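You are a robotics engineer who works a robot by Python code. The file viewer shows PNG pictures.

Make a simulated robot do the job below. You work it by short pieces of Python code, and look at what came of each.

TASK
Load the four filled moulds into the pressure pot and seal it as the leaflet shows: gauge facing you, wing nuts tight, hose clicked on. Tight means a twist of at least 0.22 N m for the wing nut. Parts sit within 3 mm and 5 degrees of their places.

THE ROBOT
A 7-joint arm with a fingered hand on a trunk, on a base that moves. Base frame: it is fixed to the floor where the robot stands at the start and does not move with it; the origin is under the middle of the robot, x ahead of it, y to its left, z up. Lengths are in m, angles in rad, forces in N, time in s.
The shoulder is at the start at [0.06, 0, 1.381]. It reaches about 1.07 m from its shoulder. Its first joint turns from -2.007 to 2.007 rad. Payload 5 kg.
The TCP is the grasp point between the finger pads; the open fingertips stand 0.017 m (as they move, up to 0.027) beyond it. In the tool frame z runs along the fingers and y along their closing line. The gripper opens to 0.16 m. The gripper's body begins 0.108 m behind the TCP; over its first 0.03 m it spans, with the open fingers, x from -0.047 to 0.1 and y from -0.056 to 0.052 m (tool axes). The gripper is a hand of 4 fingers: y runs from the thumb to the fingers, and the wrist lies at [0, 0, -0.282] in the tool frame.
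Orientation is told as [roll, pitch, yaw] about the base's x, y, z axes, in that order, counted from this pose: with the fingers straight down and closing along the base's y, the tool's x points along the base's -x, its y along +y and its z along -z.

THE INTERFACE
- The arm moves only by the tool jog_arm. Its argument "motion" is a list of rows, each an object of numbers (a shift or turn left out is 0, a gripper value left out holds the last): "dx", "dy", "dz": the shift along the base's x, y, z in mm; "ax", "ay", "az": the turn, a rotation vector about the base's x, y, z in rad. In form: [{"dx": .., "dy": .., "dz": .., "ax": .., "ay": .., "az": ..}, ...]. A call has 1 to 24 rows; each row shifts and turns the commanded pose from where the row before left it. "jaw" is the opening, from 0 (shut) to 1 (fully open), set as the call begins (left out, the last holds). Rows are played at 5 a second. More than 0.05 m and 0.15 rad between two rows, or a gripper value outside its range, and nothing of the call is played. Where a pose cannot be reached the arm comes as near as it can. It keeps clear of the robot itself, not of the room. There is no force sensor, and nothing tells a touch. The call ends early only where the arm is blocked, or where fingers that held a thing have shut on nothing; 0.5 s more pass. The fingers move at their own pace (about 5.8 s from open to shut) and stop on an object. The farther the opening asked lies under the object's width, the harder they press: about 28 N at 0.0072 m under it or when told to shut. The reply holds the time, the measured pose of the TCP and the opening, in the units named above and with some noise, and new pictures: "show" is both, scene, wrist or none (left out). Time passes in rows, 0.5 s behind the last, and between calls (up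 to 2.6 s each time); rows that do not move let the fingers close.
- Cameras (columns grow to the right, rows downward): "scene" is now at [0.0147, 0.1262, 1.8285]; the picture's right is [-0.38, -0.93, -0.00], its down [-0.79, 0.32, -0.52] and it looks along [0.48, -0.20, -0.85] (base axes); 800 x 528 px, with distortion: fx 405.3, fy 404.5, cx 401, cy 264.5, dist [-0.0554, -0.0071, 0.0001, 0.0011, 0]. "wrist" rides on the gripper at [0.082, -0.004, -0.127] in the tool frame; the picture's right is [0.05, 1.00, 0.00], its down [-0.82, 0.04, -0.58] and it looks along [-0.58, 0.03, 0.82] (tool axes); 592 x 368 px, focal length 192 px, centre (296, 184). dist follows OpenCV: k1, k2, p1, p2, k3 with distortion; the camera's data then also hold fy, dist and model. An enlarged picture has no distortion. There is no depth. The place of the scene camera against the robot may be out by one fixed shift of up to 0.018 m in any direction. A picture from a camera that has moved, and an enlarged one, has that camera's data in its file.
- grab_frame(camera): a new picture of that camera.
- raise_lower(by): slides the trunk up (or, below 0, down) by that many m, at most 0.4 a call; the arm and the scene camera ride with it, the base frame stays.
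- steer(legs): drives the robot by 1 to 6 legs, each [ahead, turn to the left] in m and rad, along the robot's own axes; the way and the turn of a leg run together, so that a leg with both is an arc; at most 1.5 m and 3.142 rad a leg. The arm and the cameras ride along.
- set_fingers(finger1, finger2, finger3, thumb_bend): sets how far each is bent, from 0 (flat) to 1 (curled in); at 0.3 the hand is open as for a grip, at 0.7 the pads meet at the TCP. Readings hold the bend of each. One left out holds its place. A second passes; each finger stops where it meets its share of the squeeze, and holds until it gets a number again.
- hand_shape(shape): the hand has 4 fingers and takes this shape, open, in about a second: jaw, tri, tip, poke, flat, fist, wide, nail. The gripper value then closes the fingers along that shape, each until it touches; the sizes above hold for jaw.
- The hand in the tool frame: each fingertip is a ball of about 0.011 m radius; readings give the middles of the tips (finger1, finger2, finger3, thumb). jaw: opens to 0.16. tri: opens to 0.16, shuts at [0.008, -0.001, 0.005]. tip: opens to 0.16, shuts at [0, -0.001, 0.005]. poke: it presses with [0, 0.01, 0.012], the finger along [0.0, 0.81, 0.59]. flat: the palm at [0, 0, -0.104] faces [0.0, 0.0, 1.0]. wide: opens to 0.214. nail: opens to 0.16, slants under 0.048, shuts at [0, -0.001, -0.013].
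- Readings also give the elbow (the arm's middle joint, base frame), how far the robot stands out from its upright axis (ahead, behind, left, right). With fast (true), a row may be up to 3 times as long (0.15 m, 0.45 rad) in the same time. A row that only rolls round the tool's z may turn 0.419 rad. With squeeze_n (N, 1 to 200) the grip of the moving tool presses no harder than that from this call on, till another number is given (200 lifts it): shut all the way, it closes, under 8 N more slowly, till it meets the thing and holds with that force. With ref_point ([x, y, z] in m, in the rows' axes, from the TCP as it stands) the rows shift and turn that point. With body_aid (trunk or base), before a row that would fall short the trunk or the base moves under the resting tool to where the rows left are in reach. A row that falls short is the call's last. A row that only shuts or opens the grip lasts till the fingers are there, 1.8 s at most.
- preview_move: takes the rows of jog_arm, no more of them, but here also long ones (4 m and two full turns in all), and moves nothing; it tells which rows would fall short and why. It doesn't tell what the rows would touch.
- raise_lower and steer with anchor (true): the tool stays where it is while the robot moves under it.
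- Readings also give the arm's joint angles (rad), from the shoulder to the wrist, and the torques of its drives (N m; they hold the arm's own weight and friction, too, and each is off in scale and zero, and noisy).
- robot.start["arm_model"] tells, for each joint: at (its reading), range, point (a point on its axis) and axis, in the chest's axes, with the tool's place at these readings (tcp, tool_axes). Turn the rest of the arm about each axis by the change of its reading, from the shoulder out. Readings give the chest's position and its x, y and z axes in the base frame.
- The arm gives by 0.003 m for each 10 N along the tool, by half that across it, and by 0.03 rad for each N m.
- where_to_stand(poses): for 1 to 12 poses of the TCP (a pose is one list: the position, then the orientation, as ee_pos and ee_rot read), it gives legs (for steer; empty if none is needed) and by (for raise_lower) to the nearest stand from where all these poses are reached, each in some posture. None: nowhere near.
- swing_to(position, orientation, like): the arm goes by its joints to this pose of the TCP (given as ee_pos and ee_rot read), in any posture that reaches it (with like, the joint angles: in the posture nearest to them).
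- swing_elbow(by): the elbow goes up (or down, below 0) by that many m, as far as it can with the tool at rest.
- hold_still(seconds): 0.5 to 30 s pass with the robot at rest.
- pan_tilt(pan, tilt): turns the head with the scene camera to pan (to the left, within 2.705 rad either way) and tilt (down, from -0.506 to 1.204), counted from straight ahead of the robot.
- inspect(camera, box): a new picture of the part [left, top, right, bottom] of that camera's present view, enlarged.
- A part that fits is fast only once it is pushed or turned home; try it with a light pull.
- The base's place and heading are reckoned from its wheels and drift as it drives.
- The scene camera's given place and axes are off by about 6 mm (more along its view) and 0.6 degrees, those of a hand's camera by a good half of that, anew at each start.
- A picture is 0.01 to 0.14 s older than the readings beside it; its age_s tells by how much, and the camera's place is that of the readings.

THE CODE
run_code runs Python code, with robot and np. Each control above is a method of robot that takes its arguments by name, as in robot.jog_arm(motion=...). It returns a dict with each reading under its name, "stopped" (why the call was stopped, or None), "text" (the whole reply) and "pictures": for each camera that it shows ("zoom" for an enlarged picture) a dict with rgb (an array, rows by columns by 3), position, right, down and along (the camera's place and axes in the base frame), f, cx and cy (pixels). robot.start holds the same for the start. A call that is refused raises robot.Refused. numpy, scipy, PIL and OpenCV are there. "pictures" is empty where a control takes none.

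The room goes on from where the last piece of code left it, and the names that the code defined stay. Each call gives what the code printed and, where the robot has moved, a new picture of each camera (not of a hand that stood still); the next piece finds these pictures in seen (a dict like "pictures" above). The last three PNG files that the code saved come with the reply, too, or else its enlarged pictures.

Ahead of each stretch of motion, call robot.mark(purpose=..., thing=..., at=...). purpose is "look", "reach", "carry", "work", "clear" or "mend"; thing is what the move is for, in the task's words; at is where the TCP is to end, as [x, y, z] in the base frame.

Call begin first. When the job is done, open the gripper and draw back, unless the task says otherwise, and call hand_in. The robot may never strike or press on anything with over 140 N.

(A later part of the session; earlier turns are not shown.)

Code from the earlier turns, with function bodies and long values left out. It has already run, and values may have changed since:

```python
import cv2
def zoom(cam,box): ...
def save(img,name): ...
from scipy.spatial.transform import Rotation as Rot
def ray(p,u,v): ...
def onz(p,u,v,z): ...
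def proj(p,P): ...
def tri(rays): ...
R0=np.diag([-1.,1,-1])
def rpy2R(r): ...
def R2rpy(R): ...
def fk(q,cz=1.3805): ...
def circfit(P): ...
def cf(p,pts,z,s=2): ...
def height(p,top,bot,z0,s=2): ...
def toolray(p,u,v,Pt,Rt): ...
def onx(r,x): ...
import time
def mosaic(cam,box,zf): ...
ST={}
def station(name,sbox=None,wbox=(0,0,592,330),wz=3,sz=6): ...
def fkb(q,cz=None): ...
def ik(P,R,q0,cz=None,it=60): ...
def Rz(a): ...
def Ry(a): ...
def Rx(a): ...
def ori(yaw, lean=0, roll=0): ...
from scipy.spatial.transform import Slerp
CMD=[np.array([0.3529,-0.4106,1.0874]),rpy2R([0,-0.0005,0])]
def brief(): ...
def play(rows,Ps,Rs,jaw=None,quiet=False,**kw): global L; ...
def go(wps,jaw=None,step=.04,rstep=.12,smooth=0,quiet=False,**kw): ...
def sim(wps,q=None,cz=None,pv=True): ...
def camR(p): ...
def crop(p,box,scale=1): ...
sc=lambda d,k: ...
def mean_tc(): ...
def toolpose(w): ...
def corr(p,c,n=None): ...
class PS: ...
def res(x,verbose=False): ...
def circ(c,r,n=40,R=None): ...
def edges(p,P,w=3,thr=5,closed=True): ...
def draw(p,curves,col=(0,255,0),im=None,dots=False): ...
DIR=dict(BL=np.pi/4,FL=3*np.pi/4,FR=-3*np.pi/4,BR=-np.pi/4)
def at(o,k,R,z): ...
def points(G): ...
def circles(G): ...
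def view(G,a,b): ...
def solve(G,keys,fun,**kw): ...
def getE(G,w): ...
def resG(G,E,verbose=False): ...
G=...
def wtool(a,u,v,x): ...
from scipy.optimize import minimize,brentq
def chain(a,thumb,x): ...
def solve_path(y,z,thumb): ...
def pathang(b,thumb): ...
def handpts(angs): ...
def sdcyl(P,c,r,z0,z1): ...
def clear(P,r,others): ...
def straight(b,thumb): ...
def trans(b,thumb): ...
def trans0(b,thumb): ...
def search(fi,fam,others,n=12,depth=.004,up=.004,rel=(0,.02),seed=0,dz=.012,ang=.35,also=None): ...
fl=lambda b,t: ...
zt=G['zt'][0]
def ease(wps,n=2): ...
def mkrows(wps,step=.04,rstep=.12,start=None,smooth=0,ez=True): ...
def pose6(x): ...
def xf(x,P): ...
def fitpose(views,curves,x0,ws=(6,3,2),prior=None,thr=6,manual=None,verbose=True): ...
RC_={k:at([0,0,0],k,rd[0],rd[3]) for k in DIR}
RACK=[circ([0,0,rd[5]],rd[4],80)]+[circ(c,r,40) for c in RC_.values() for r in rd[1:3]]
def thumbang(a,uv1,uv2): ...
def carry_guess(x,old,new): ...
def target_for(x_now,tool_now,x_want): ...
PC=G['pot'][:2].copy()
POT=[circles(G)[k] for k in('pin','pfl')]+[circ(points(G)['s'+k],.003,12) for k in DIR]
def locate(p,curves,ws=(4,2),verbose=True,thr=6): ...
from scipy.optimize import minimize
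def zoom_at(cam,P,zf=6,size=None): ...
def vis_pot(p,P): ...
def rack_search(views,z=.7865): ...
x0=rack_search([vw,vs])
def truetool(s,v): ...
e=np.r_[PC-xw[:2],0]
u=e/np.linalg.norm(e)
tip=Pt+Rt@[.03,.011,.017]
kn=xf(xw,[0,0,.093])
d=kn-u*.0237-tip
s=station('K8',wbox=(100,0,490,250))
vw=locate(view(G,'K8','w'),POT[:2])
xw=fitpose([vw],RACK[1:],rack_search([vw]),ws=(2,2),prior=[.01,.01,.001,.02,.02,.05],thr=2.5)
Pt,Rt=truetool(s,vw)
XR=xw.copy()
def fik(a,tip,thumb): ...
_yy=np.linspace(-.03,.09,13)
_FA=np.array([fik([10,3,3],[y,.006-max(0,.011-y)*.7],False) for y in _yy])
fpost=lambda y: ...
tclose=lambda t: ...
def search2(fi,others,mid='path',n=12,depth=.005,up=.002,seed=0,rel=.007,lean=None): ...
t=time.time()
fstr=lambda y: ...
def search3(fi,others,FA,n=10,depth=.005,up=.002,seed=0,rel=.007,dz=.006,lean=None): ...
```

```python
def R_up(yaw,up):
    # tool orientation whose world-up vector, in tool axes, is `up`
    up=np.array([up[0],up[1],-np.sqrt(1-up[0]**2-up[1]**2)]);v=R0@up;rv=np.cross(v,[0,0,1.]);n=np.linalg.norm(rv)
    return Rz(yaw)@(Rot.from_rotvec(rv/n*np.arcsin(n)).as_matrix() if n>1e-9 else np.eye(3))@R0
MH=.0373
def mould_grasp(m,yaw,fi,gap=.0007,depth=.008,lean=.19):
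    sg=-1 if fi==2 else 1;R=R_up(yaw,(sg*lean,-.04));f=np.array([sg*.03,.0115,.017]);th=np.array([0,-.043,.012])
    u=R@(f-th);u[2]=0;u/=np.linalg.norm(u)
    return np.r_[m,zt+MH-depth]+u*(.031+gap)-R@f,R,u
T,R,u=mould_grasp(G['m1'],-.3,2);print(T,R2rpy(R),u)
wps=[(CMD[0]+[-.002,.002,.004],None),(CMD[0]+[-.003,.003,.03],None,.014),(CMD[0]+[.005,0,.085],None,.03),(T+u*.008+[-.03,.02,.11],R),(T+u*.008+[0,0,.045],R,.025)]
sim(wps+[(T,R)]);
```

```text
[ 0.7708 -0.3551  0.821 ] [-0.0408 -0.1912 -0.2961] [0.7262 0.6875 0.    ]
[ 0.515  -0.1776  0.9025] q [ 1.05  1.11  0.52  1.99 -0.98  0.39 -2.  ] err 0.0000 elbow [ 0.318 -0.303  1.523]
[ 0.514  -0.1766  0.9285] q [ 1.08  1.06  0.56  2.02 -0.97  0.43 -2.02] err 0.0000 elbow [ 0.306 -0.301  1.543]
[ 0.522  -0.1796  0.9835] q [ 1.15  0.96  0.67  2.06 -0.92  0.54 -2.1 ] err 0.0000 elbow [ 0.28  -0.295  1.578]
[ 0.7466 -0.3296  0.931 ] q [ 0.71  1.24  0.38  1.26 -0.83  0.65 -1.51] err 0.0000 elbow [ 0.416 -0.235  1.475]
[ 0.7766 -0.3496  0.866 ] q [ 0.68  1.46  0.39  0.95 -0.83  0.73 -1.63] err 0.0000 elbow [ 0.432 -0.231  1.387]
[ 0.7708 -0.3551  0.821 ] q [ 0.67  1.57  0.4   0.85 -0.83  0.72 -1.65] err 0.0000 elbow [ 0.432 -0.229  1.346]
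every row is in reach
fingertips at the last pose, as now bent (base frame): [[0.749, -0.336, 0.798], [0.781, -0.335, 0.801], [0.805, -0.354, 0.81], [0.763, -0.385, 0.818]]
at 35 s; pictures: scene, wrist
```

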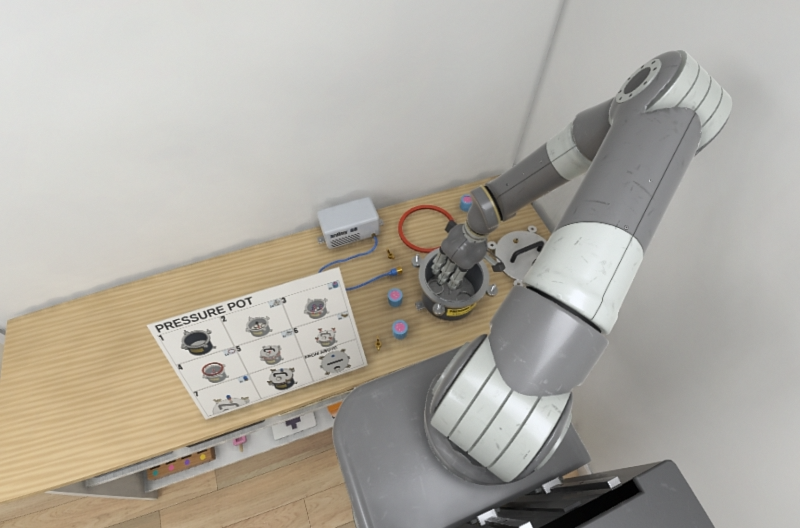

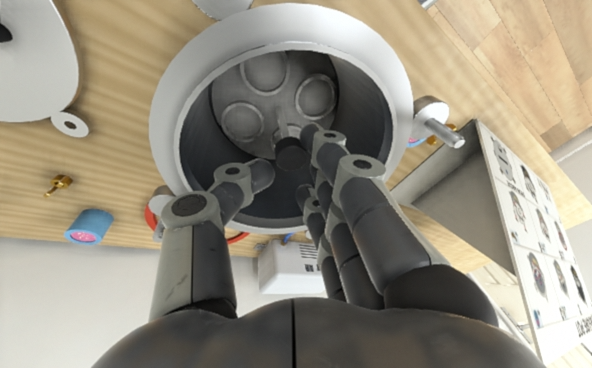

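```python
wps[2]=(CMD[0]+[.005,0,.095],None,.03);wps[3]=(T+u*.008+[-.03,.02,.135],R)
robot.mark(purpose='reach',thing='mould',at=T.tolist())
go(wps,step=.035,smooth=1)
L=robot.set_fingers(thumb_bend=0);brief()
s=station('M1a',wbox=(50,0,540,250))
C=circles(G)
vw=locate(view(G,'M1a','w'),[C[k] for k in('gi','go','mo2','n1','mo1')]);Pt,Rt=truetool(s,vw);print(Pt-CMD[0])
save(draw(vw,[C[k] for k in('gi','go','mo2','n1','mo1')],dots=True),'a.png')
```

```text
t 39.6 stop None pos [0.7773, -0.3478, 0.8656] rot [-0.037, -0.191, -0.301] w 0.0386 | cmd [ 0.7766 -0.3496  0.866 ] [-0.0408 -0.1912 -0.2961]
  q [0.681, 1.463, 0.401, 0.955, -0.838, 0.735, -1.621] tau [-0.68, -34.95, 9.14, -6.51, 0.25, -0.52, 0.28] elbow [0.4336, -0.2346, 1.387] chest 1.3812
  tips [[0.0298, 0.0128, 0.0171], [-0.0005, 0.0227, 0.0204], [-0.0295, 0.0111, 0.0167], [-0.0008, -0.0309, 0.005]] [0.64, 0.58, 0.64, 0.4]
t 40.9 stop None pos [0.777, -0.348, 0.8657] rot [-0.038, -0.191, -0.3] w 0.0718 | cmd [ 0.7766 -0.3496  0.866 ] [-0.0408 -0.1912 -0.2961]
  q [0.681, 1.461, 0.401, 0.958, -0.838, 0.731, -1.62] tau [-0.87, -34.15, 9.21, -7.24, 0.17, -0.53, 0.18] elbow [0.4336, -0.2346, 1.387] chest 1.3812
  tips [[0.0298, 0.0128, 0.0171], [-0.0005, 0.0227, 0.0204], [-0.0295, 0.0111, 0.0167], [-0.0001, -0.0693, 0.0083]] [0.64, 0.58, 0.64, 0.35]
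loc [ 0.0013  0.0003 -0.0006 -0.0004 -0.0018  0.0002] 175 170
[-0.0001  0.0018  0.0002]
at 41 s; pictures: scene, wrist, a.png
```

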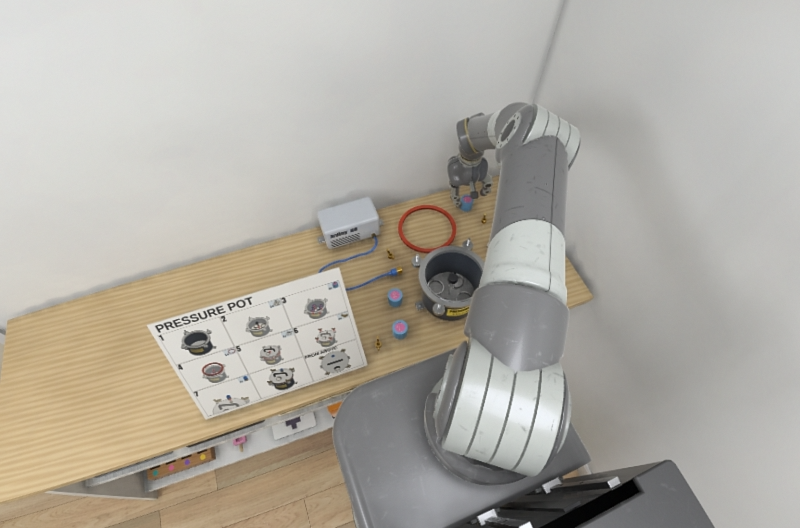

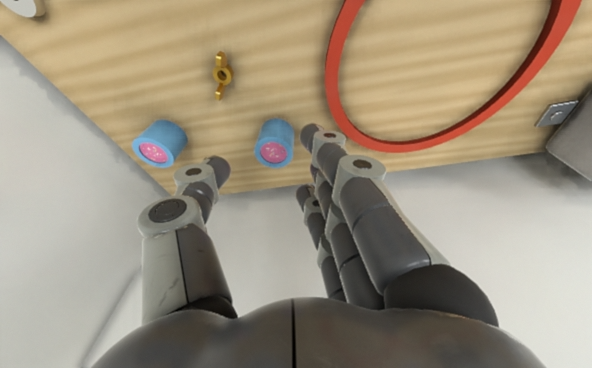

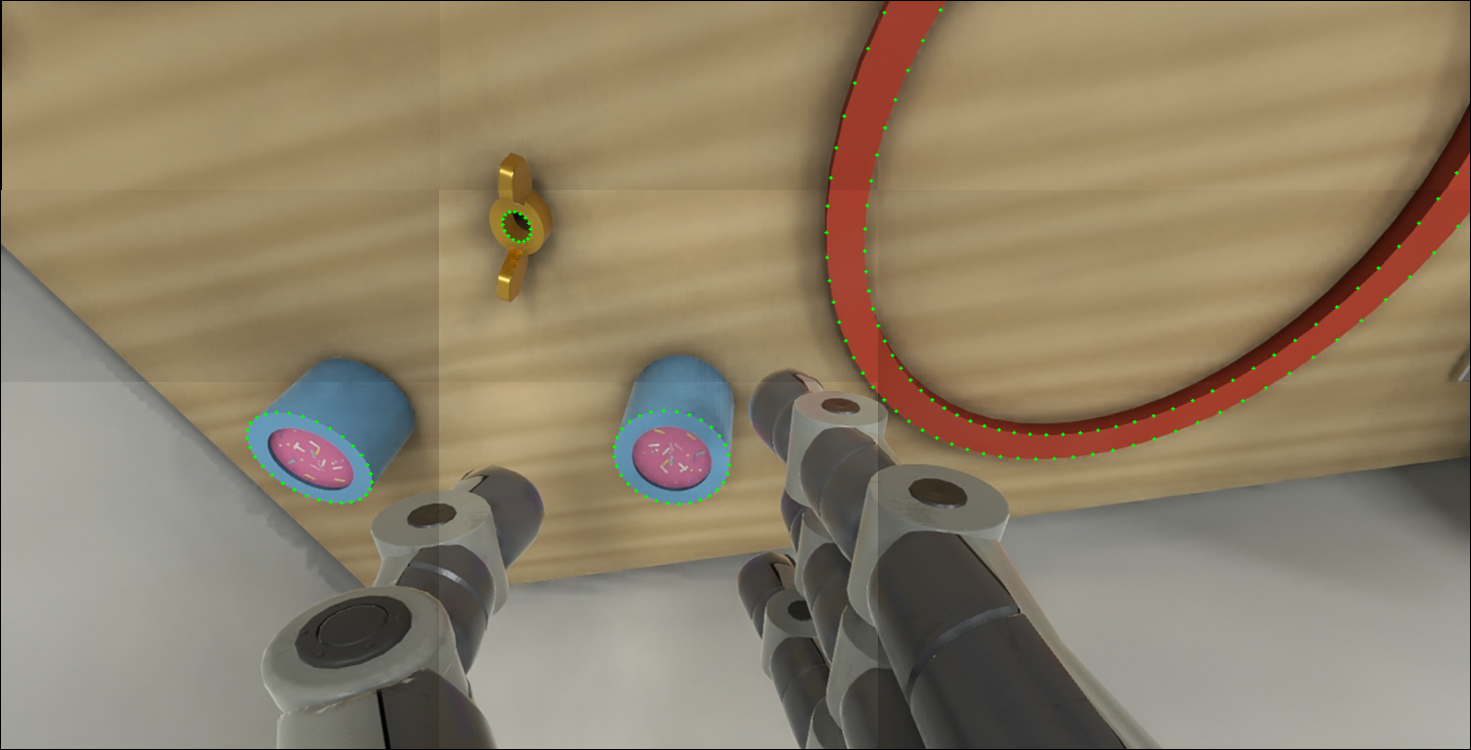

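```python
go([(T+u*.006+[0,0,.004],R,.009),(T,R,.003)])
s=station('M1b',wbox=(150,50,440,250))
MOULD=[circ([0,0,MH],.02,40),circ([0,0,MH],.0138,30),circ([0,0,0],.02,40)]
vw=view(G,'M1b','w');Pt,Rt=toolpose(s['w']);xm=fitpose([vw],MOULD,[*G['m1'],zt,0,0,0],prior=[.01]*3+[.005,.005,.001]);print(Pt-CMD[0])
def tips_in(x,Pt,Rt):
    t_,R_=pose6(x);q=(np.array(L['fingertips'])@Rt.T+Pt-t_)@R_;print('tips r,ang,z',np.c_[np.hypot(q[:,0],q[:,1]),np.degrees(np.arctan2(q[:,1],q[:,0])).round(0),q[:,2]].round(4).tolist())
tips_in(xm,Pt,Rt)
save(draw(crop(vw,(200,150,700,600),2),[xf(xm,c) for c in MOULD],dots=True),'a.png')
```

```text
t 42.9 stop None pos [0.7715, -0.3539, 0.8208] rot [-0.038, -0.191, -0.3] w 0.1067 | cmd [ 0.7708 -0.3551  0.821 ] [-0.0408 -0.1912 -0.2961]
  q [0.675, 1.567, 0.398, 0.855, -0.833, 0.716, -1.649] tau [-0.18, -35.03, 9.14, -6.85, 0.25, -0.57, 0.26] elbow [0.4353, -0.2292, 1.3482] chest 1.3812
  tips [[0.0298, 0.0128, 0.0171], [-0.0005, 0.0227, 0.0204], [-0.0295, 0.0111, 0.0167], [0.0001, -0.1035, -0.0025]] [0.64, 0.58, 0.64, 0.33]
fit [ 0.7837 -0.3778  0.7797 -0.0033 -0.0041  0.    ] n 97 inl 89 sd [0.0001 0.0001 0.0001 0.0022 0.0019 0.001 ]
[ 0.0013  0.0011 -0.0003]
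tips r,ang,z [[0.054, 127.0, 0.0184], [0.0433, 91.0, 0.0204], [0.0329, 47.0, 0.0298], [0.0863, -120.0, 0.0472]]
at 43 s; pictures: scene, wrist, a.png
```

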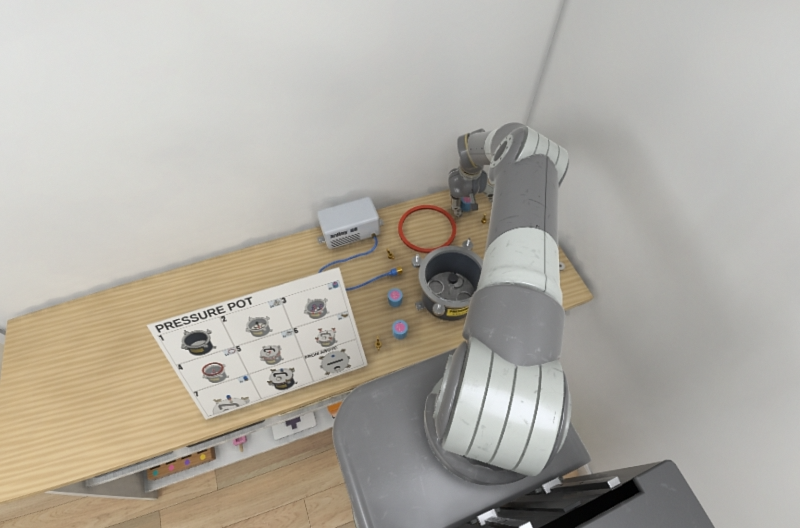

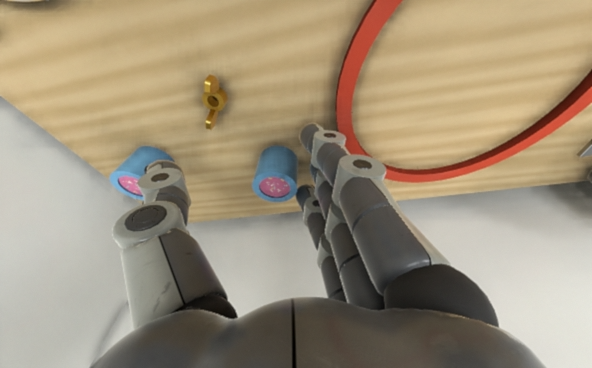

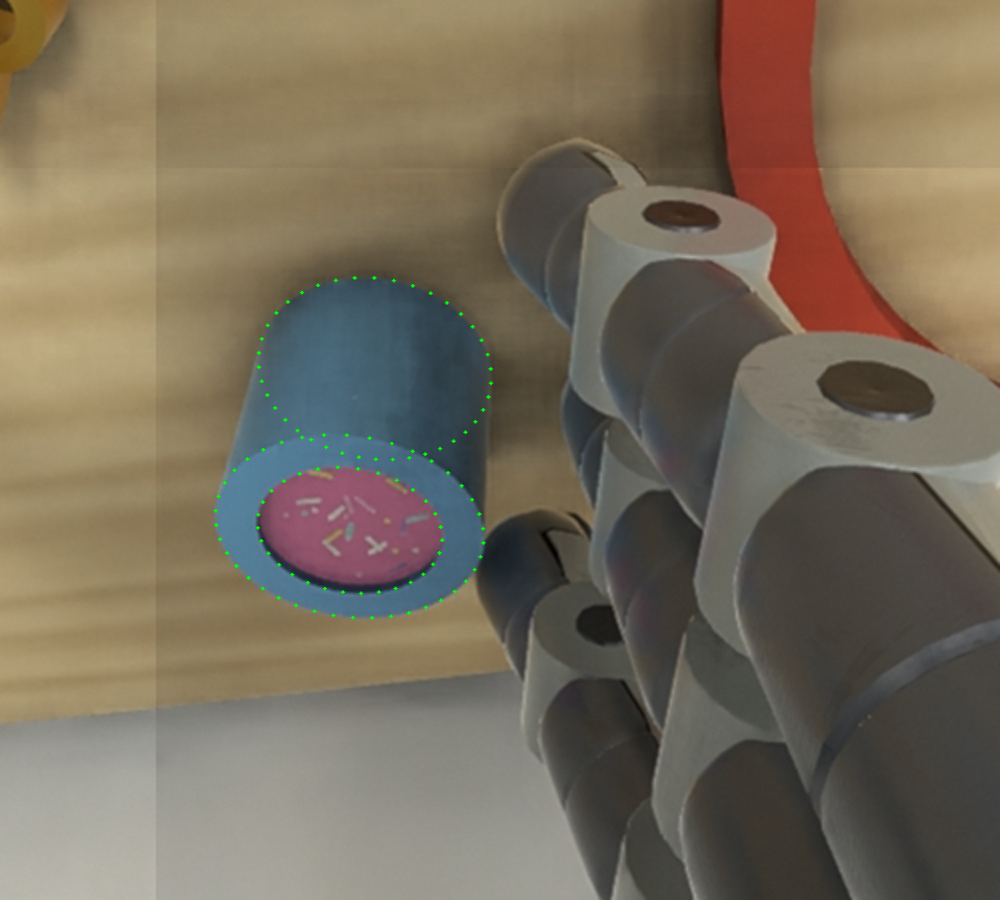

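```python
s=station('M1c',wbox=(60,130,257,253));save(s['w']['rgb'],'a.png')
```

```text
at 43 s; pictures: a.png
```

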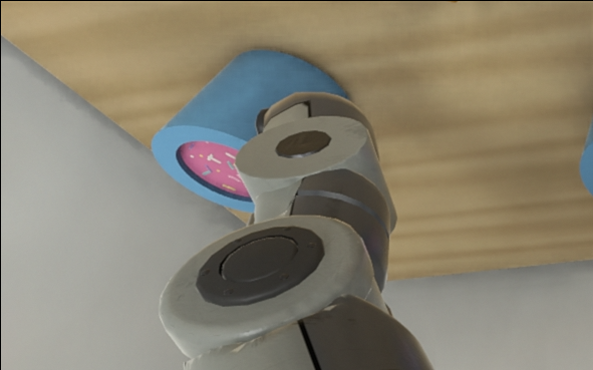

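```python
thumbang('M1a',(354,631),(432,516));a0=thumbang('M1c',(260,262),(304,144))
for f in np.arange(.5,1.01,.1):
    a=a0+(np.array([-5,38,30])-a0)*f;print(a,chain(a,True,0)[[1,3],1:].ravel())
```

```text
M1a [-0.0699 -0.0552] [-0.0748 -0.0127] [-0.0693, 0.0083] [0.0548 0.0428 0.0217] -35.1 [28.5 21.3]
M1c [-0.0782 -0.0603] [-0.0937 -0.021 ] [-0.1035, -0.0025] [0.0563 0.0422 0.021 ] -45.0 [23.5 -6.5]
[-25.019   30.755   11.7596] [-0.0618 -0.0498 -0.0512  0.0128]
[-21.0152  32.204   15.4077] [-0.0582 -0.0483 -0.0405  0.0125]
[-17.0114  33.653   19.0558] [-0.0545 -0.047  -0.03    0.011 ]
[-13.0076  35.102   22.7038] [-0.0508 -0.046  -0.0199  0.0085]
[-9.0038 36.551  26.3519] [-0.047  -0.0453 -0.0102  0.005 ]
[-5. 38. 30.] [-0.0431 -0.0448 -0.0011  0.0006]
at 43 s; pictures: none, as the robot has not moved
```

```python
L=robot.set_fingers(thumb_bend=1);brief()
P1=CMD[0]-u*.0018+[.0006,-.0006,0]
go([(P1,None,.001)]+[(P1,None)]*6,squeeze_n=4)
def look_mould(name,x,wbox=(150,50,440,250),loc=None,ws=(8,4,2),manual=None):
    global s,vw,Pt,Rt
    s=station(name,wbox=wbox);vw=view(G,name,'w');new=toolpose(s['w'])
    if loc is not None: vw=locate(vw,loc);new=truetool(s,vw)
    if x is None: x=carry_guess(xm,(Pt,Rt),new)
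    Pt,Rt=new
    x=fitpose([vw],MOULD,x,prior=[.01]*3+[.2,.2,.001],ws=ws,manual=manual);tips_in(x,Pt,Rt);print('err',Pt-CMD[0],'top in tool',Rt.T@(xf(x,[0,0,MH])-Pt),'axis',Rt.T@pose6(x)[1][:,2])
    save(draw(vw,[xf(x,c) for c in MOULD],dots=True),'a.png');return x
xm=look_mould('M1d',xm)
```

```text
t 44.2 stop None pos [0.7715, -0.3539, 0.8208] rot [-0.038, -0.191, -0.3] w 0.0719 | cmd [ 0.7708 -0.3551  0.821 ] [-0.0408 -0.1912 -0.2961]
  q [0.675, 1.567, 0.398, 0.855, -0.833, 0.716, -1.649] tau [-0.07, -34.31, 9.16, -6.93, 0.31, -0.51, 0.27] elbow [0.4353, -0.2292, 1.3482] chest 1.3812
  tips [[0.0298, 0.0128, 0.0171], [-0.0005, 0.0227, 0.0204], [-0.0295, 0.0111, 0.0167], [-0.0001, -0.0688, 0.0101]] [0.64, 0.58, 0.64, 0.56]
t 46.3 stop None pos [0.7712, -0.3561, 0.8212] rot [-0.038, -0.191, -0.3] w 0.0443 | cmd [ 0.7701 -0.357   0.821 ] [-0.0408 -0.1912 -0.2961]
  q [0.677, 1.567, 0.398, 0.855, -0.833, 0.717, -1.653] tau [-0.59, -33.23, 9.68, -6.91, 0.49, -0.51, 0.22] elbow [0.4335, -0.2293, 1.3474] chest 1.3812
  tips [[0.0298, 0.0128, 0.0171], [-0.0005, 0.0227, 0.0204], [-0.0299, 0.012, 0.0184], [0.0003, -0.0391, 0.0112]] [0.64, 0.58, 0.64, 0.36]
fit [ 0.7845 -0.3763  0.7802  0.0702 -0.0478  0.    ] n 33 inl 18 sd [0.0006 0.0003 0.0006 0.0046 0.0062 0.001 ]
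tips r,ang,z [[0.0531, 129.0, 0.0179], [0.0415, 92.0, 0.0185], [0.0328, 46.0, 0.0266], [0.0267, -145.0, 0.0347]]
err [0.0011 0.0012 0.0013] top in tool [-0.0166 -0.0184  0.0089] axis [-0.1651 -0.119  -0.9791]
at 46 s; pictures: scene, wrist, a.png
```

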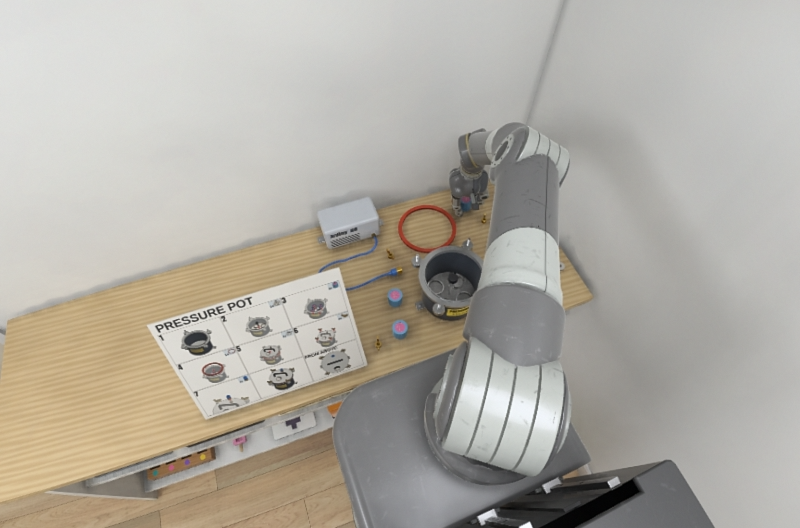

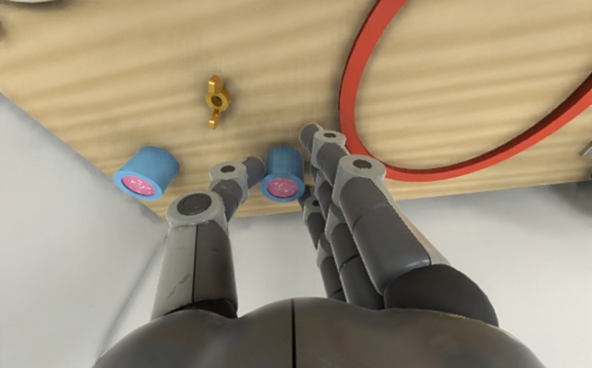

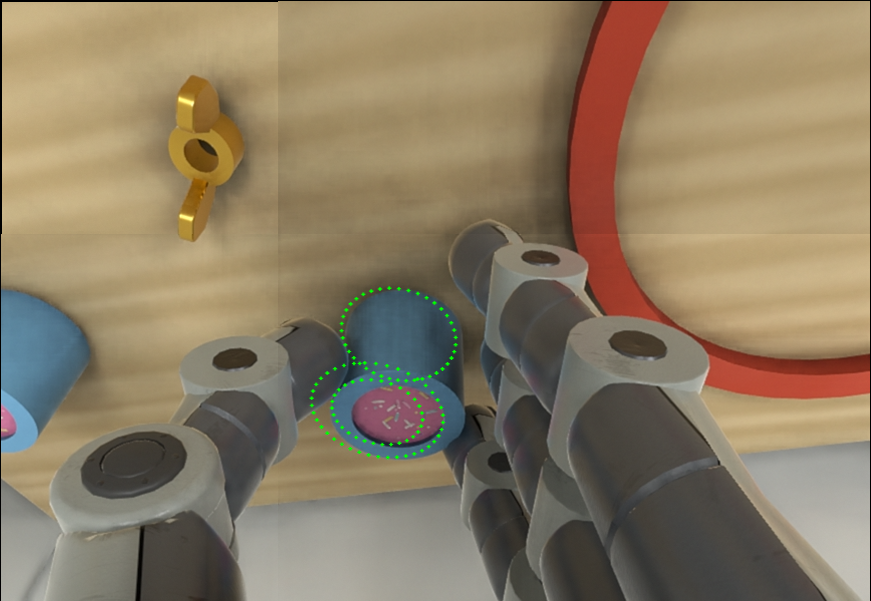

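```python
def blob(p,uv,kind):
    im=p['rgb'].astype(int);r,g,b=im[...,0],im[...,1],im[...,2]
    m={'pink':(r>g*1.3)&(b>g*1.08)&(r>b*1.1),'blue':(b>r*1.35)&(g>r*1.15)}[kind].astype(np.uint8)
    m=cv2.morphologyEx(m,cv2.MORPH_CLOSE,np.ones((7,7),np.uint8));cs,_=cv2.findContours(m,cv2.RETR_EXTERNAL,cv2.CHAIN_APPROX_NONE)
    cs=[cv2.convexHull(c) for c in cs if cv2.contourArea(c)>300];ce=[np.array([M['m10'],M['m01']])/M['m00']+.5 for M in map(cv2.moments,cs)]
    return min(ce,key=lambda c:np.linalg.norm(c-uv))
def mould_curves(p,x):
    t_,R_=pose6(x);o=R_.T@(p['position']-t_);a0=np.arctan2(o[1],o[0]);da=np.arccos(min(1,.02/np.hypot(o[0],o[1])))
    a=a0+np.linspace(-da,da,24);cs=MOULD[:2]+[np.c_[.02*np.cos(a),.02*np.sin(a),0*a]]
    for b in(a[0],a[-1]): cs.append(np.c_[np.full(12,.02*np.cos(b)),np.full(12,.02*np.sin(b)),np.linspace(0,MH,12)])
    return cs
def fit_mould(ps,x,init=True,prior=(.01,.01,.01,.2,.2,.001)):
    ps=ps if isinstance(ps,list) else [ps];p=ps[0];x=np.array(x,float)
    if init:
        c=xf(x,[0,0,MH-.001]);o,d=ray(p,*blob(p,proj(p,c)[0],'pink'));x[:3]+=o+d*((c-o)@d)-c
    cs=sum([mould_curves(q,x) for q in ps],[])
    x=fitpose(ps,cs[:2],x,ws=(4,),prior=[.01]*3+[.03,.03,.001],verbose=False,thr=3)
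    return fitpose(ps,cs,x,ws=(7,4,2),prior=prior,thr=3)
def look_mould(name,x=None,wbox=(150,50,440,250),loc=None,init=True,new_pic=True):
    global s,vw,Pt,Rt
    if new_pic: s=station(name,wbox=wbox)
    vw=view(G,name,'w');new=toolpose(s['w'])
    if loc is not None: vw=locate(vw,loc);new=truetool(s,vw)
    if x is None: x=carry_guess(xm,(Pt,Rt),new)
    Pt,Rt=new
    x=fit_mould(vw,x,init);tips_in(x,Pt,Rt);print('err',Pt-CMD[0],'top in tool',Rt.T@(xf(x,[0,0,MH])-Pt),'axis',Rt.T@pose6(x)[1][:,2])
    save(draw(vw,[xf(x,c) for c in mould_curves(vw,x)],dots=True),'a.png');return x
xm=look_mould('M1d',[*xm[:2],zt,0,0,0],new_pic=False);thumbang('M1d',(134,462),(235,359));
```

```text
fit [ 0.7845 -0.3741  0.781  -0.0299  0.0163  0.    ] n 113 inl 100 sd [0.0001 0.0001 0.0001 0.0022 0.0019 0.001 ]
tips r,ang,z [[0.0509, 133.0, 0.0189], [0.0374, 94.0, 0.0216], [0.028, 41.0, 0.0294], [0.0318, -139.0, 0.0308]]
err [0.0011 0.0012 0.0013] top in tool [-0.0173 -0.0121  0.0079] axis [-0.1967 -0.0045 -0.9805]
M1d [-0.0585 -0.049 ] [-0.052  -0.0068] [-0.0391, 0.0112] [0.0549 0.0427 0.0222] -21.6 [30.3 27. ]
at 46 s; pictures: a.png
```

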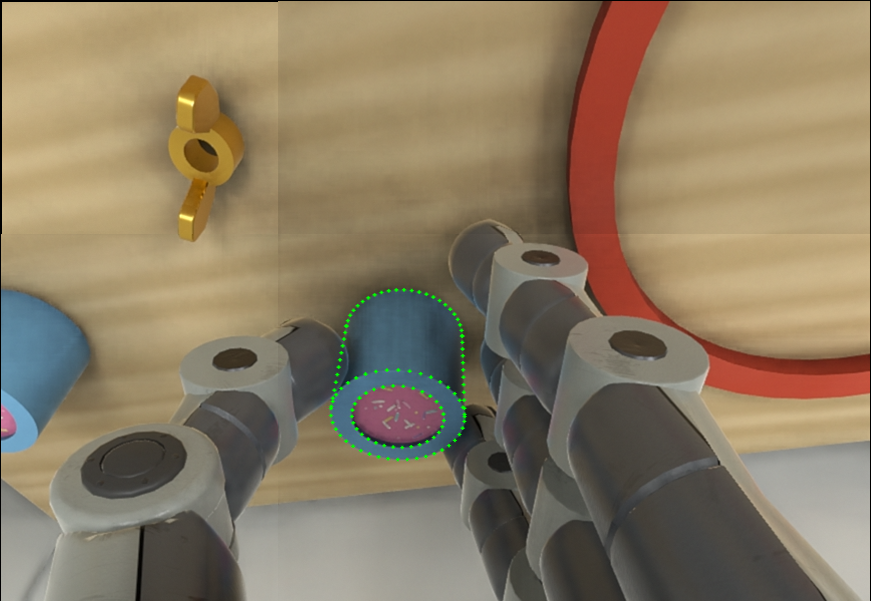

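```python
def pocket(k): return xf(XR,RC_[k])[:2]
robot.mark(purpose='carry',thing='mould',at=[*pocket('BR').round(3).tolist(),0.83])
go([(CMD[0]+[0,0,.008],None,.004),(CMD[0]+[-.015,.005,.045],None,.015)])
xm=look_mould('M1e')
```

```text
t 48.2 stop None pos [0.7557, -0.3527, 0.8647] rot [-0.036, -0.189, -0.299] w 0.0438 | cmd [ 0.7551 -0.352   0.866 ] [-0.0408 -0.1912 -0.2961]
  q [0.71, 1.417, 0.38, 1.059, -0.829, 0.667, -1.585] tau [-0.44, -34.69, 9.05, -6.67, 0.29, -0.7, 0.27] elbow [0.4268, -0.2428, 1.4036] chest 1.3812
  tips [[0.0298, 0.0128, 0.0171], [-0.0005, 0.0227, 0.0204], [-0.0298, 0.0134, 0.018], [-0.0001, -0.0377, 0.0088]] [0.64, 0.58, 0.63, 0.36]
fit [ 0.7688 -0.3703  0.8224 -0.0458  0.0209  0.0011] n 115 inl 101 sd [0.0001 0.0001 0.0001 0.0018 0.0021 0.001 ]
tips r,ang,z [[0.0505, 134.0, 0.0192], [0.0367, 95.0, 0.0219], [0.0283, 42.0, 0.0298], [0.0315, -140.0, 0.0324]]
err [ 0.0003 -0.0004 -0.0026] top in tool [-0.0174 -0.011   0.0076] axis [-0.1933  0.0132 -0.9811]
at 48 s; pictures: scene, wrist, a.png
```

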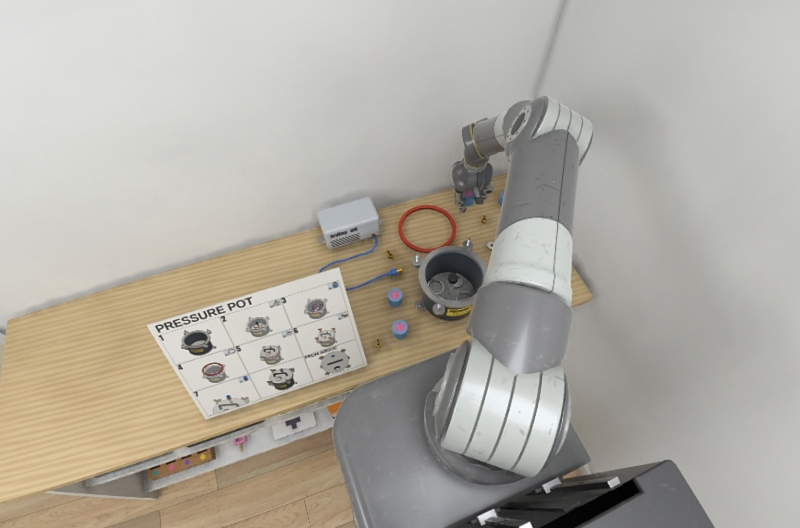

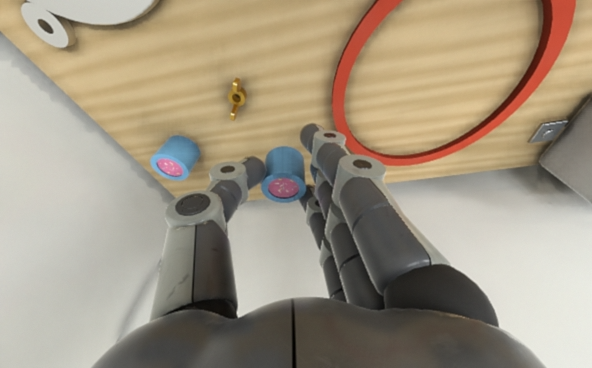

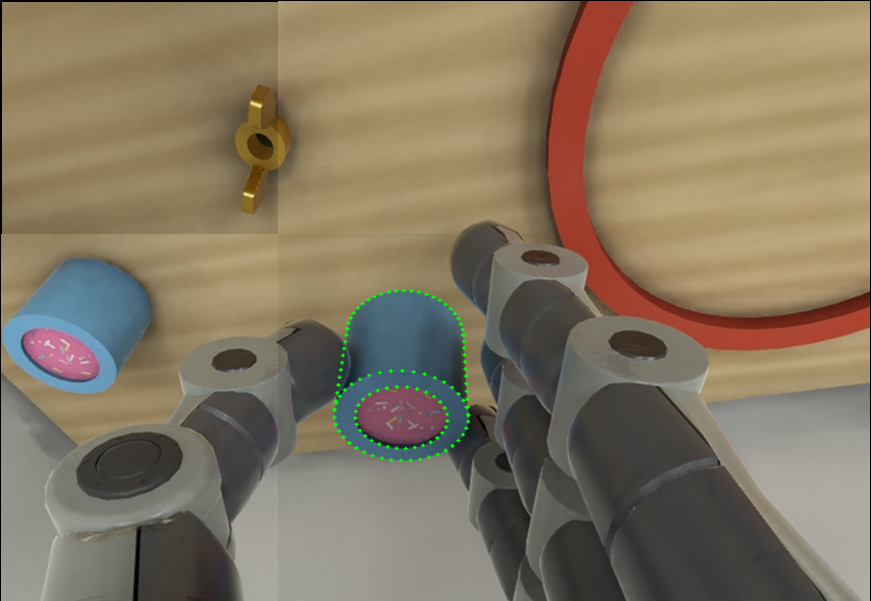

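```python
TA=thumbang('M1e',(129,463),(234,360))
def hand_now(TA,FA=None):
    A=(FA or [fstr(t[1]) for t in L['fingertips'][:3]])+[TA];P,r,lab=handpts(A);r[66:72]=np.linspace(.0125,.0115,6);return P,r,lab
def inhand(x,Pt,Rt): return Rt.T@(x[:3]-Pt),Rt.T@pose6(x)[1][:,2]
def clearW(P,r,filled):
    Q=P-[*PC,zt];rad=np.hypot(Q[:,0],Q[:,1]);a=np.maximum(.0757-rad,rad-.092);b=Q[:,2]-.1232
    D={'wall':np.hypot(np.maximum(a,0),np.maximum(b,0))+np.minimum(np.maximum(a,b),0),'knob':sdcyl(P,XR,.0127,XR[2]+.088,XR[2]+.102),'rod':sdcyl(P,XR,.004,0,XR[2]+.1)}
    D['stud']=np.min([sdcyl(P,points(G)['s'+k],.004,0,zt+.146) for k in DIR],0)
    for k in DIR: D[k]=sdcyl(P,pocket(k),.02,0,XR[2]+.0041+MH) if k in filled else sdcyl(P,pocket(k),.024,0,XR[2]+.0122)
    return {k:v-r for k,v in D.items()}
def worst(H,T,R,filled,n=3):
    D=clearW(H[0]@R.T+T,H[1],filled);l=sorted((round(float(v[[j for j,a in enumerate(H[2]) if a[:2]==g]].min())*1000,1),k+':'+g) for k,v in D.items() for g in('d1','d2','d3','d4','pa','ca'));return l[:n]
ZS=XR[2]+.0041
def place_pose(k,yaw,up,ih,off=(0,0)):
    R=R_up(yaw,ih[1][:2]);return np.r_[pocket(k)+off,ZS+up]-R@ih[0],R
ih=inhand(xm,Pt,Rt);H=hand_now(TA);H2=hand_now(fik(TA,[-.044,.005],True))
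for yaw in np.arange(-1.1,-.39,.07): print(round(yaw,2),worst(H,*place_pose('BR',yaw,.001,ih),[]),worst(H2,*place_pose('BR',yaw,.001,ih),[],2),[worst(H,*place_pose('BR',yaw,up,ih),[],1)[0] for up in(.02,.05,.08)])
```

```text
M1e [-0.0593 -0.0494] [-0.0521 -0.0073] [-0.0377, 0.0088] [0.0549 0.0427 0.0216] -22.5 [32.1 32.3]
-1.1 [(-2.3, 'wall:d3'), (0.5, 'BL:d1'), (5.5, 'wall:d1')] [(-2.3, 'wall:d3'), (0.5, 'BL:d1')] [(-2.2, 'wall:d3'), (-1.7, 'wall:d3'), (-1.7, 'wall:d3')]
-1.03 [(-0.8, 'wall:d3'), (0.5, 'BL:d1'), (8.3, 'wall:d1')] [(-0.8, 'wall:d3'), (0.5, 'BL:d1')] [(-0.8, 'wall:d3'), (-0.8, 'wall:d3'), (-0.8, 'wall:d3')]
-0.96 [(0.2, 'wall:d3'), (0.5, 'BL:d1'), (8.1, 'BL:d2')] [(0.2, 'wall:d3'), (0.5, 'BL:d1')] [(0.2, 'wall:d3'), (0.2, 'wall:d3'), (0.2, 'wall:d3')]
-0.89 [(0.5, 'BL:d1'), (1.3, 'wall:d3'), (5.7, 'stud:ca')] [(0.5, 'BL:d1'), (1.3, 'wall:d3')] [(1.3, 'wall:d3'), (1.3, 'wall:d3'), (1.3, 'wall:d3')]
-0.82 [(0.5, 'BL:d1'), (2.5, 'wall:d3'), (6.1, 'BL:d2')] [(0.5, 'BL:d1'), (2.5, 'wall:d3')] [(2.5, 'wall:d3'), (2.5, 'wall:d3'), (-0.1, 'knob:d1')]
-0.75 [(0.5, 'BL:d1'), (3.7, 'wall:d3'), (5.6, 'BL:d2')] [(0.5, 'BL:d1'), (1.1, 'wall:d4')] [(3.7, 'wall:d3'), (0.9, 'knob:d1'), (-3.1, 'knob:d1')]
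-0.68 [(0.9, 'BL:d1'), (2.5, 'rod:d1'), (4.2, 'wall:d4')] [(-1.7, 'wall:d4'), (0.9, 'BL:d1')] [(2.5, 'rod:d1'), (-2.0, 'knob:d1'), (-6.1, 'knob:d1')]
-0.61 [(-0.4, 'rod:d1'), (1.4, 'wall:d4'), (2.2, 'BL:d1')] [(-4.5, 'wall:d4'), (-0.4, 'rod:d1')] [(-0.4, 'rod:d1'), (-4.8, 'knob:d1'), (-9.0, 'knob:d1')]
-0.54 [(-3.2, 'rod:d1'), (-1.3, 'wall:d4'), (4.2, 'BL:d1')] [(-7.2, 'wall:d4'), (-3.2, 'rod:d1')] [(-3.2, 'rod:d1'), (-7.4, 'knob:d1'), (-10.3, 'knob:d1')]
-0.47 [(-5.7, 'rod:d1'), (-3.9, 'wall:d4'), (3.2, 'knob:d1')] [(-9.8, 'wall:d4'), (-5.7, 'rod:d1')] [(-5.7, 'rod:d1'), (-9.6, 'knob:d1'), (-10.3, 'knob:d1')]
-0.4 [(-7.5, 'rod:d1'), (-6.4, 'wall:d4'), (1.7, 'knob:d1')] [(-12.4, 'wall:d4'), (-7.5, 'rod:d1')] [(-7.5, 'rod:d1'), (-10.4, 'knob:d1'), (-10.3, 'knob:d1')]
at 48 s; pictures: none, as the robot has not moved
```

```python
UPS=np.array([.002,.012,.03,.045,.06,.08,.10,.125])
def plan_down(k,ih,H,H2,filled,yaw0,ups=UPS,tiltw=1.):
    Rm=R_up(0,ih[1][:2]);MP=ih[0]+np.vstack([circ([0,0,z],.02,16) for z in(0,.018,MH)])@Rm
    def pose(v,up):
        R=Rot.from_rotvec([v[3],v[4],0]).as_matrix()@R_up(v[0],ih[1][:2]);return np.r_[pocket(k)+v[1:3]/20,ZS+up]-R@ih[0],R
    def V(x): return np.vstack([[x[0],0,0,0,0]]*2+[x[1:].reshape(-1,5)])
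    def cl(v,up,H):
        T,R=pose(v,up);D=clearW(H[0]@R.T+T,H[1],filled);M=clearW(MP@R.T+T,0,filled)
        return np.concatenate([D[q] for q in D if q in filled or len(q)>2]+[M['wall'],M['knob'],M['stud']])
    def f(x):
        v=V(x);c=sum(np.exp(-np.clip(cl(v[i],up,H),-.02,.03)/.0015).sum()**.5 for i,up in enumerate(ups))+np.exp(-cl(v[0],ups[0],H2)/.0015).sum()**.5
        return c+40*(np.diff(v,axis=0)**2).sum()+tiltw*30*(v[:,3:]**2).sum()
    x=minimize(f,np.r_[yaw0,np.tile([yaw0,0,0,0,0],len(ups)-2)],method='L-BFGS-B',options=dict(maxiter=60)).x;v=V(x)
    for i,up in enumerate(ups): print(up,v[i]*[1,50,50,1,1],worst(H,*pose(v[i],up),filled,4))
    print('released',worst(H2,*pose(v[0],ups[0]),filled,4))
    return [pose(v[i],up) for i,up in enumerate(ups)]
_SP=[points(G)['s'+k] for k in DIR]
t=time.time();PL=plan_down('BR',ih,H,H2,[],-.8);print(time.time()-t)
```

```text
0.002 [-0.7685  0.      0.      0.      0.    ] [(1.5, 'BL:d1'), (3.4, 'wall:d3'), (6.0, 'stud:ca'), (6.4, 'rod:d1')]
0.012 [-0.7685  0.      0.      0.      0.    ] [(3.4, 'wall:d3'), (6.4, 'rod:d1'), (7.5, 'stud:ca'), (7.7, 'wall:d4')]
0.03 [-0.7817 -1.7415  2.9335 -0.0126 -0.0183] [(6.5, 'wall:d3'), (8.2, 'rod:d1'), (9.0, 'knob:d1'), (10.5, 'wall:d4')]
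0.045 [-0.8024 -1.7419  4.7337 -0.0144 -0.0182] [(6.8, 'wall:d3'), (7.5, 'knob:d1'), (10.5, 'rod:d1'), (11.2, 'knob:d4')]
0.06 [-0.8241 -1.1198  6.0285 -0.014  -0.015 ] [(5.3, 'knob:d1'), (6.2, 'wall:d3'), (8.0, 'knob:d4'), (12.8, 'rod:d1')]
0.08 [-0.8346 -0.4994  6.3557 -0.0099 -0.0118] [(5.1, 'knob:d1'), (5.5, 'wall:d3'), (12.0, 'knob:d4'), (13.8, 'rod:d1')]
0.1 [-0.8347  0.1682  5.7699 -0.004  -0.005 ] [(12.2, 'wall:d3'), (14.9, 'knob:d1'), (21.4, 'wall:d2'), (22.3, 'rod:d1')]
0.125 [-0.8347  0.1599  5.7776 -0.0023 -0.0029] [(34.0, 'wall:d3'), (35.7, 'wall:d2'), (37.3, 'knob:d1'), (42.6, 'rod:d1')]
released [(1.5, 'BL:d1'), (1.9, 'wall:d4'), (3.4, 'wall:d3'), (6.0, 'stud:ca')]
8.95867657661438
at 48 s; pictures: none, as the robot has not moved
```

```python
T,R=PL[-1];mid=Slerp([0,1],Rot.from_matrix([CMD[1],R]))(.7).as_matrix()
go([(T+[.085,-.06,.045],mid),(T+[.01,-.005,.04],R),(T,R,.014),PL[-2]+(.012,)],step=.03,smooth=2)
xm=look_mould('M1f',wbox=(100,0,490,250),loc=POT[:2])
ST['M1f']['s']=mosaic('scene',(390,200,523,330),6);vs=locate(view(G,'M1f','s'),POT[:2])
save(draw(vs,[xf(xm,c) for c in MOULD]+[xf(XR,c) for c in RACK[1::2]],dots=True),'b.png')
x=fitpose([vw],RACK[1:],XR,ws=(2,2),prior=[.01,.01,.001,.02,.02,.05],thr=2.5)
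```

```text
t 52.5 stop None pos [0.5315, -0.194, 0.9319] rot [0.012, -0.203, -0.834] w 0.0438 | cmd [ 0.5322 -0.1934  0.9321] [ 0.0146 -0.2008 -0.8362]
  q [0.208, 0.897, -0.192, 2.162, -0.557, -0.126, -0.431] tau [0.1, -23.5, -0.69, -0.52, 0.47, -0.2, 0.18] elbow [0.4404, -0.0744, 1.5893] chest 1.3805
  tips [[0.0298, 0.0128, 0.0171], [-0.0005, 0.0227, 0.0204], [-0.0298, 0.0134, 0.018], [-0.0001, -0.0377, 0.0088]] [0.64, 0.58, 0.63, 0.36]
loc [-0.0003  0.0003  0.0011 -0.0003  0.0001 -0.    ] 114 98
fit [ 0.5371 -0.2137  0.8912 -0.0092 -0.0025 -0.5255] n 115 inl 102 sd [0.0001 0.0001 0.0001 0.002  0.0019 0.001 ]
tips r,ang,z [[0.0502, 134.0, 0.0189], [0.0366, 94.0, 0.0217], [0.0285, 42.0, 0.0296], [0.0313, -139.0, 0.032]]
err [0.0007 0.0008 0.0002] top in tool [-0.0171 -0.0109  0.0072] axis [-0.1929  0.0162 -0.9811]
loc [-0.0001 -0.0002  0.     -0.      0.0001 -0.0001] 60 49
fit [ 0.507  -0.188   0.7865 -0.0011  0.0009 -0.0442] n 268 inl 235 sd [0.     0.0001 0.0001 0.0021 0.002  0.0006]
at 53 s; pictures: scene, wrist, a.png, b.png
```

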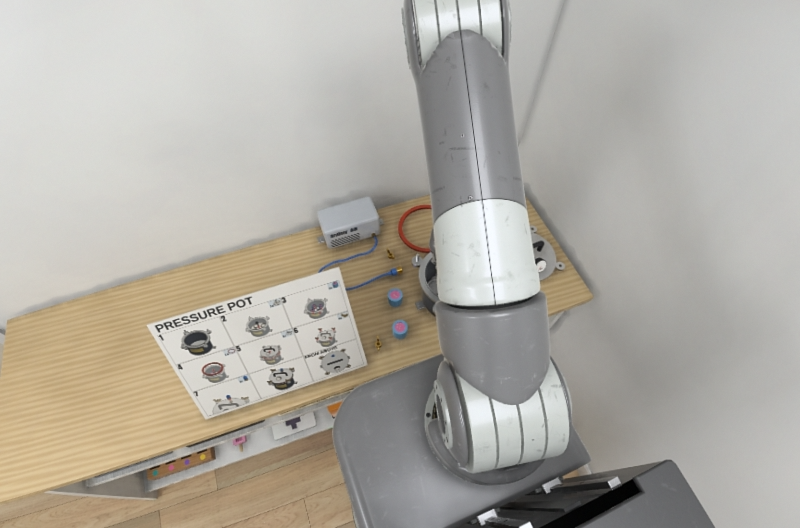

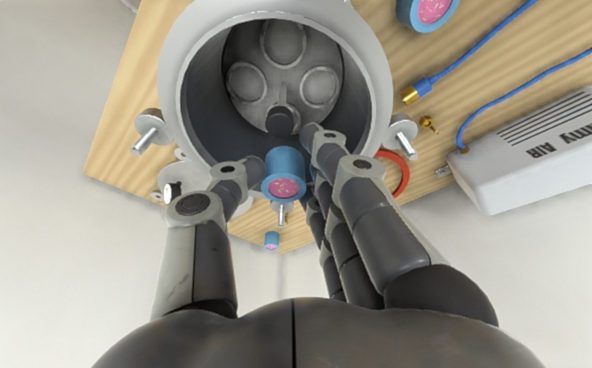

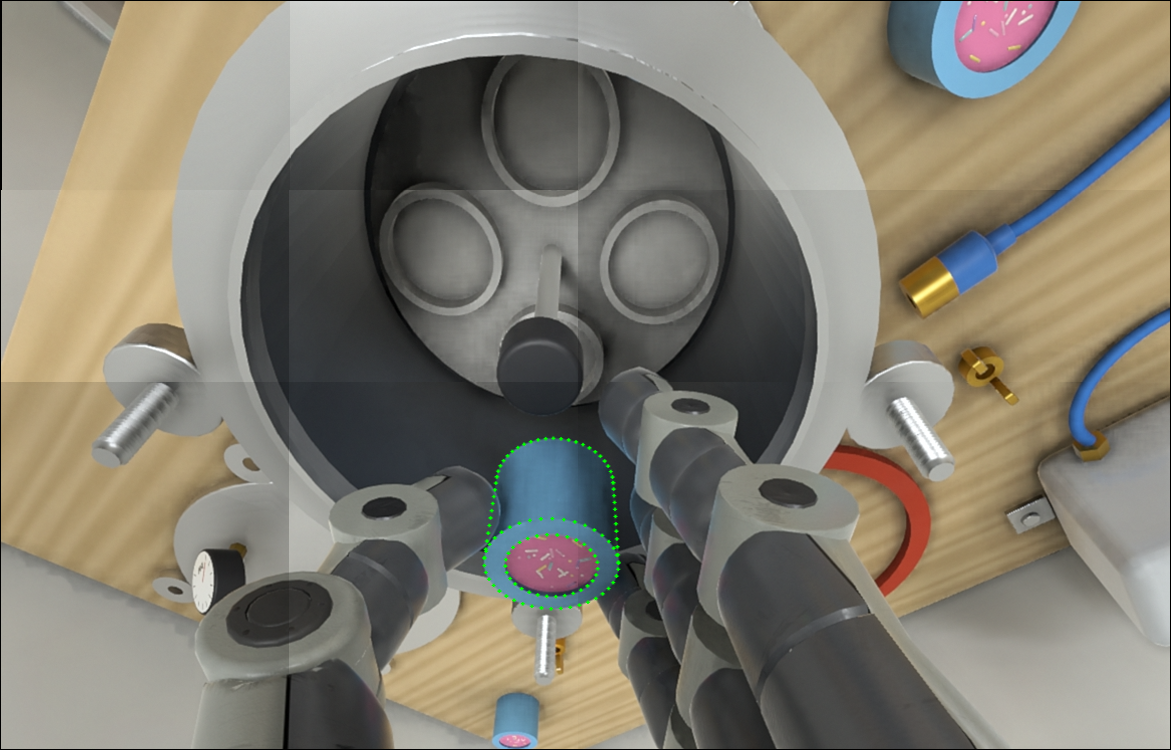

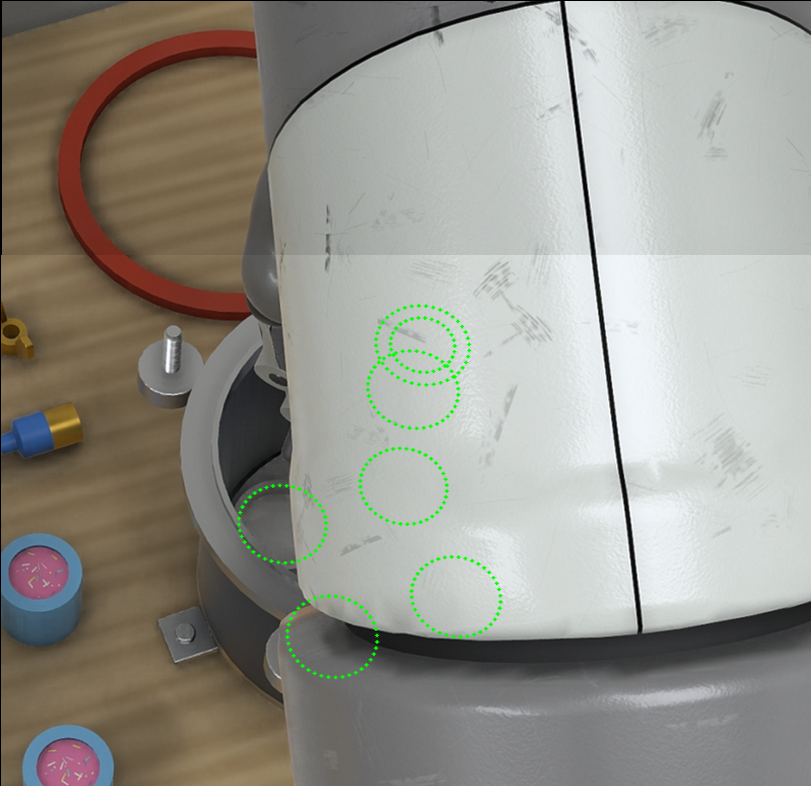

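```python
ih=inhand(xm,Pt,Rt);PL=plan_down('BR',ih,H,H2,[],-.8)
sim([p for p in PL[:-1][::-1]]);
```

```text
0.002 [-0.7678  0.      0.      0.      0.    ] [(1.2, 'BL:d1'), (3.0, 'wall:d3'), (6.3, 'rod:d1'), (6.4, 'stud:ca')]
0.012 [-0.7678  0.      0.      0.      0.    ] [(3.0, 'wall:d3'), (6.3, 'rod:d1'), (7.4, 'wall:d4'), (7.7, 'stud:ca')]
0.03 [-0.7807 -1.8404  3.0117 -0.0132 -0.0188] [(6.3, 'wall:d3'), (8.1, 'rod:d1'), (8.9, 'knob:d1'), (10.1, 'wall:d4')]
0.045 [-0.8014 -1.8597  4.8272 -0.0149 -0.0186] [(6.7, 'wall:d3'), (7.4, 'knob:d1'), (10.4, 'rod:d1'), (11.5, 'knob:d4')]
0.06 [-0.823  -1.2392  6.1289 -0.0143 -0.0153] [(5.3, 'knob:d1'), (6.1, 'wall:d3'), (8.2, 'knob:d4'), (12.7, 'rod:d1')]
0.08 [-0.8335 -0.6171  6.458  -0.0102 -0.0123] [(5.0, 'knob:d1'), (5.3, 'wall:d3'), (12.0, 'knob:d4'), (13.7, 'rod:d1')]
0.1 [-0.8336  0.0744  5.85   -0.0041 -0.0053] [(11.9, 'wall:d3'), (14.7, 'knob:d1'), (21.2, 'wall:d2'), (22.1, 'rod:d1')]
0.125 [-0.8336  0.0665  5.8572 -0.0024 -0.003 ] [(33.7, 'wall:d3'), (35.5, 'wall:d2'), (37.0, 'knob:d1'), (42.3, 'rod:d1')]
released [(1.2, 'BL:d1'), (1.6, 'wall:d4'), (3.0, 'wall:d3'), (6.3, 'rod:d1')]
[ 0.5323 -0.1936  0.9318] q [ 0.22  0.9  -0.18  2.16 -0.56 -0.13 -0.43] err 0.0000 elbow [ 0.437 -0.078  1.592]
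[ 0.5313 -0.1928  0.9116] q [ 0.18  0.96 -0.22  2.14 -0.51 -0.19 -0.41] err 0.0000 elbow [ 0.452 -0.068  1.571]
[ 0.5303 -0.193   0.8915] q [ 0.15  1.02 -0.24  2.12 -0.48 -0.24 -0.41] err 0.0000 elbow [ 0.464 -0.063  1.551]
[ 0.5291 -0.1944  0.8765] q [ 0.15  1.06 -0.25  2.1  -0.47 -0.28 -0.41] err 0.0000 elbow [ 0.471 -0.062  1.536]
[ 0.5287 -0.1963  0.8615] q [ 0.15  1.1  -0.26  2.08 -0.47 -0.3  -0.42] err 0.0000 elbow [ 0.477 -0.064  1.52 ]
[ 0.5311 -0.2     0.8439] q [ 0.19  1.14 -0.23  2.02 -0.51 -0.27 -0.42] err 0.0000 elbow [ 0.48  -0.079  1.506]
[ 0.5311 -0.2     0.8339] q [ 0.19  1.17 -0.23  2.01 -0.5  -0.28 -0.42] err 0.0000 elbow [ 0.483 -0.078  1.496]
every row is in reach
fingertips at the last pose, as now bent (base frame): [[0.521, -0.173, 0.812], [0.55, -0.186, 0.815], [0.564, -0.213, 0.822], [0.506, -0.228, 0.824]]
at 53 s; pictures: scene, wrist
```

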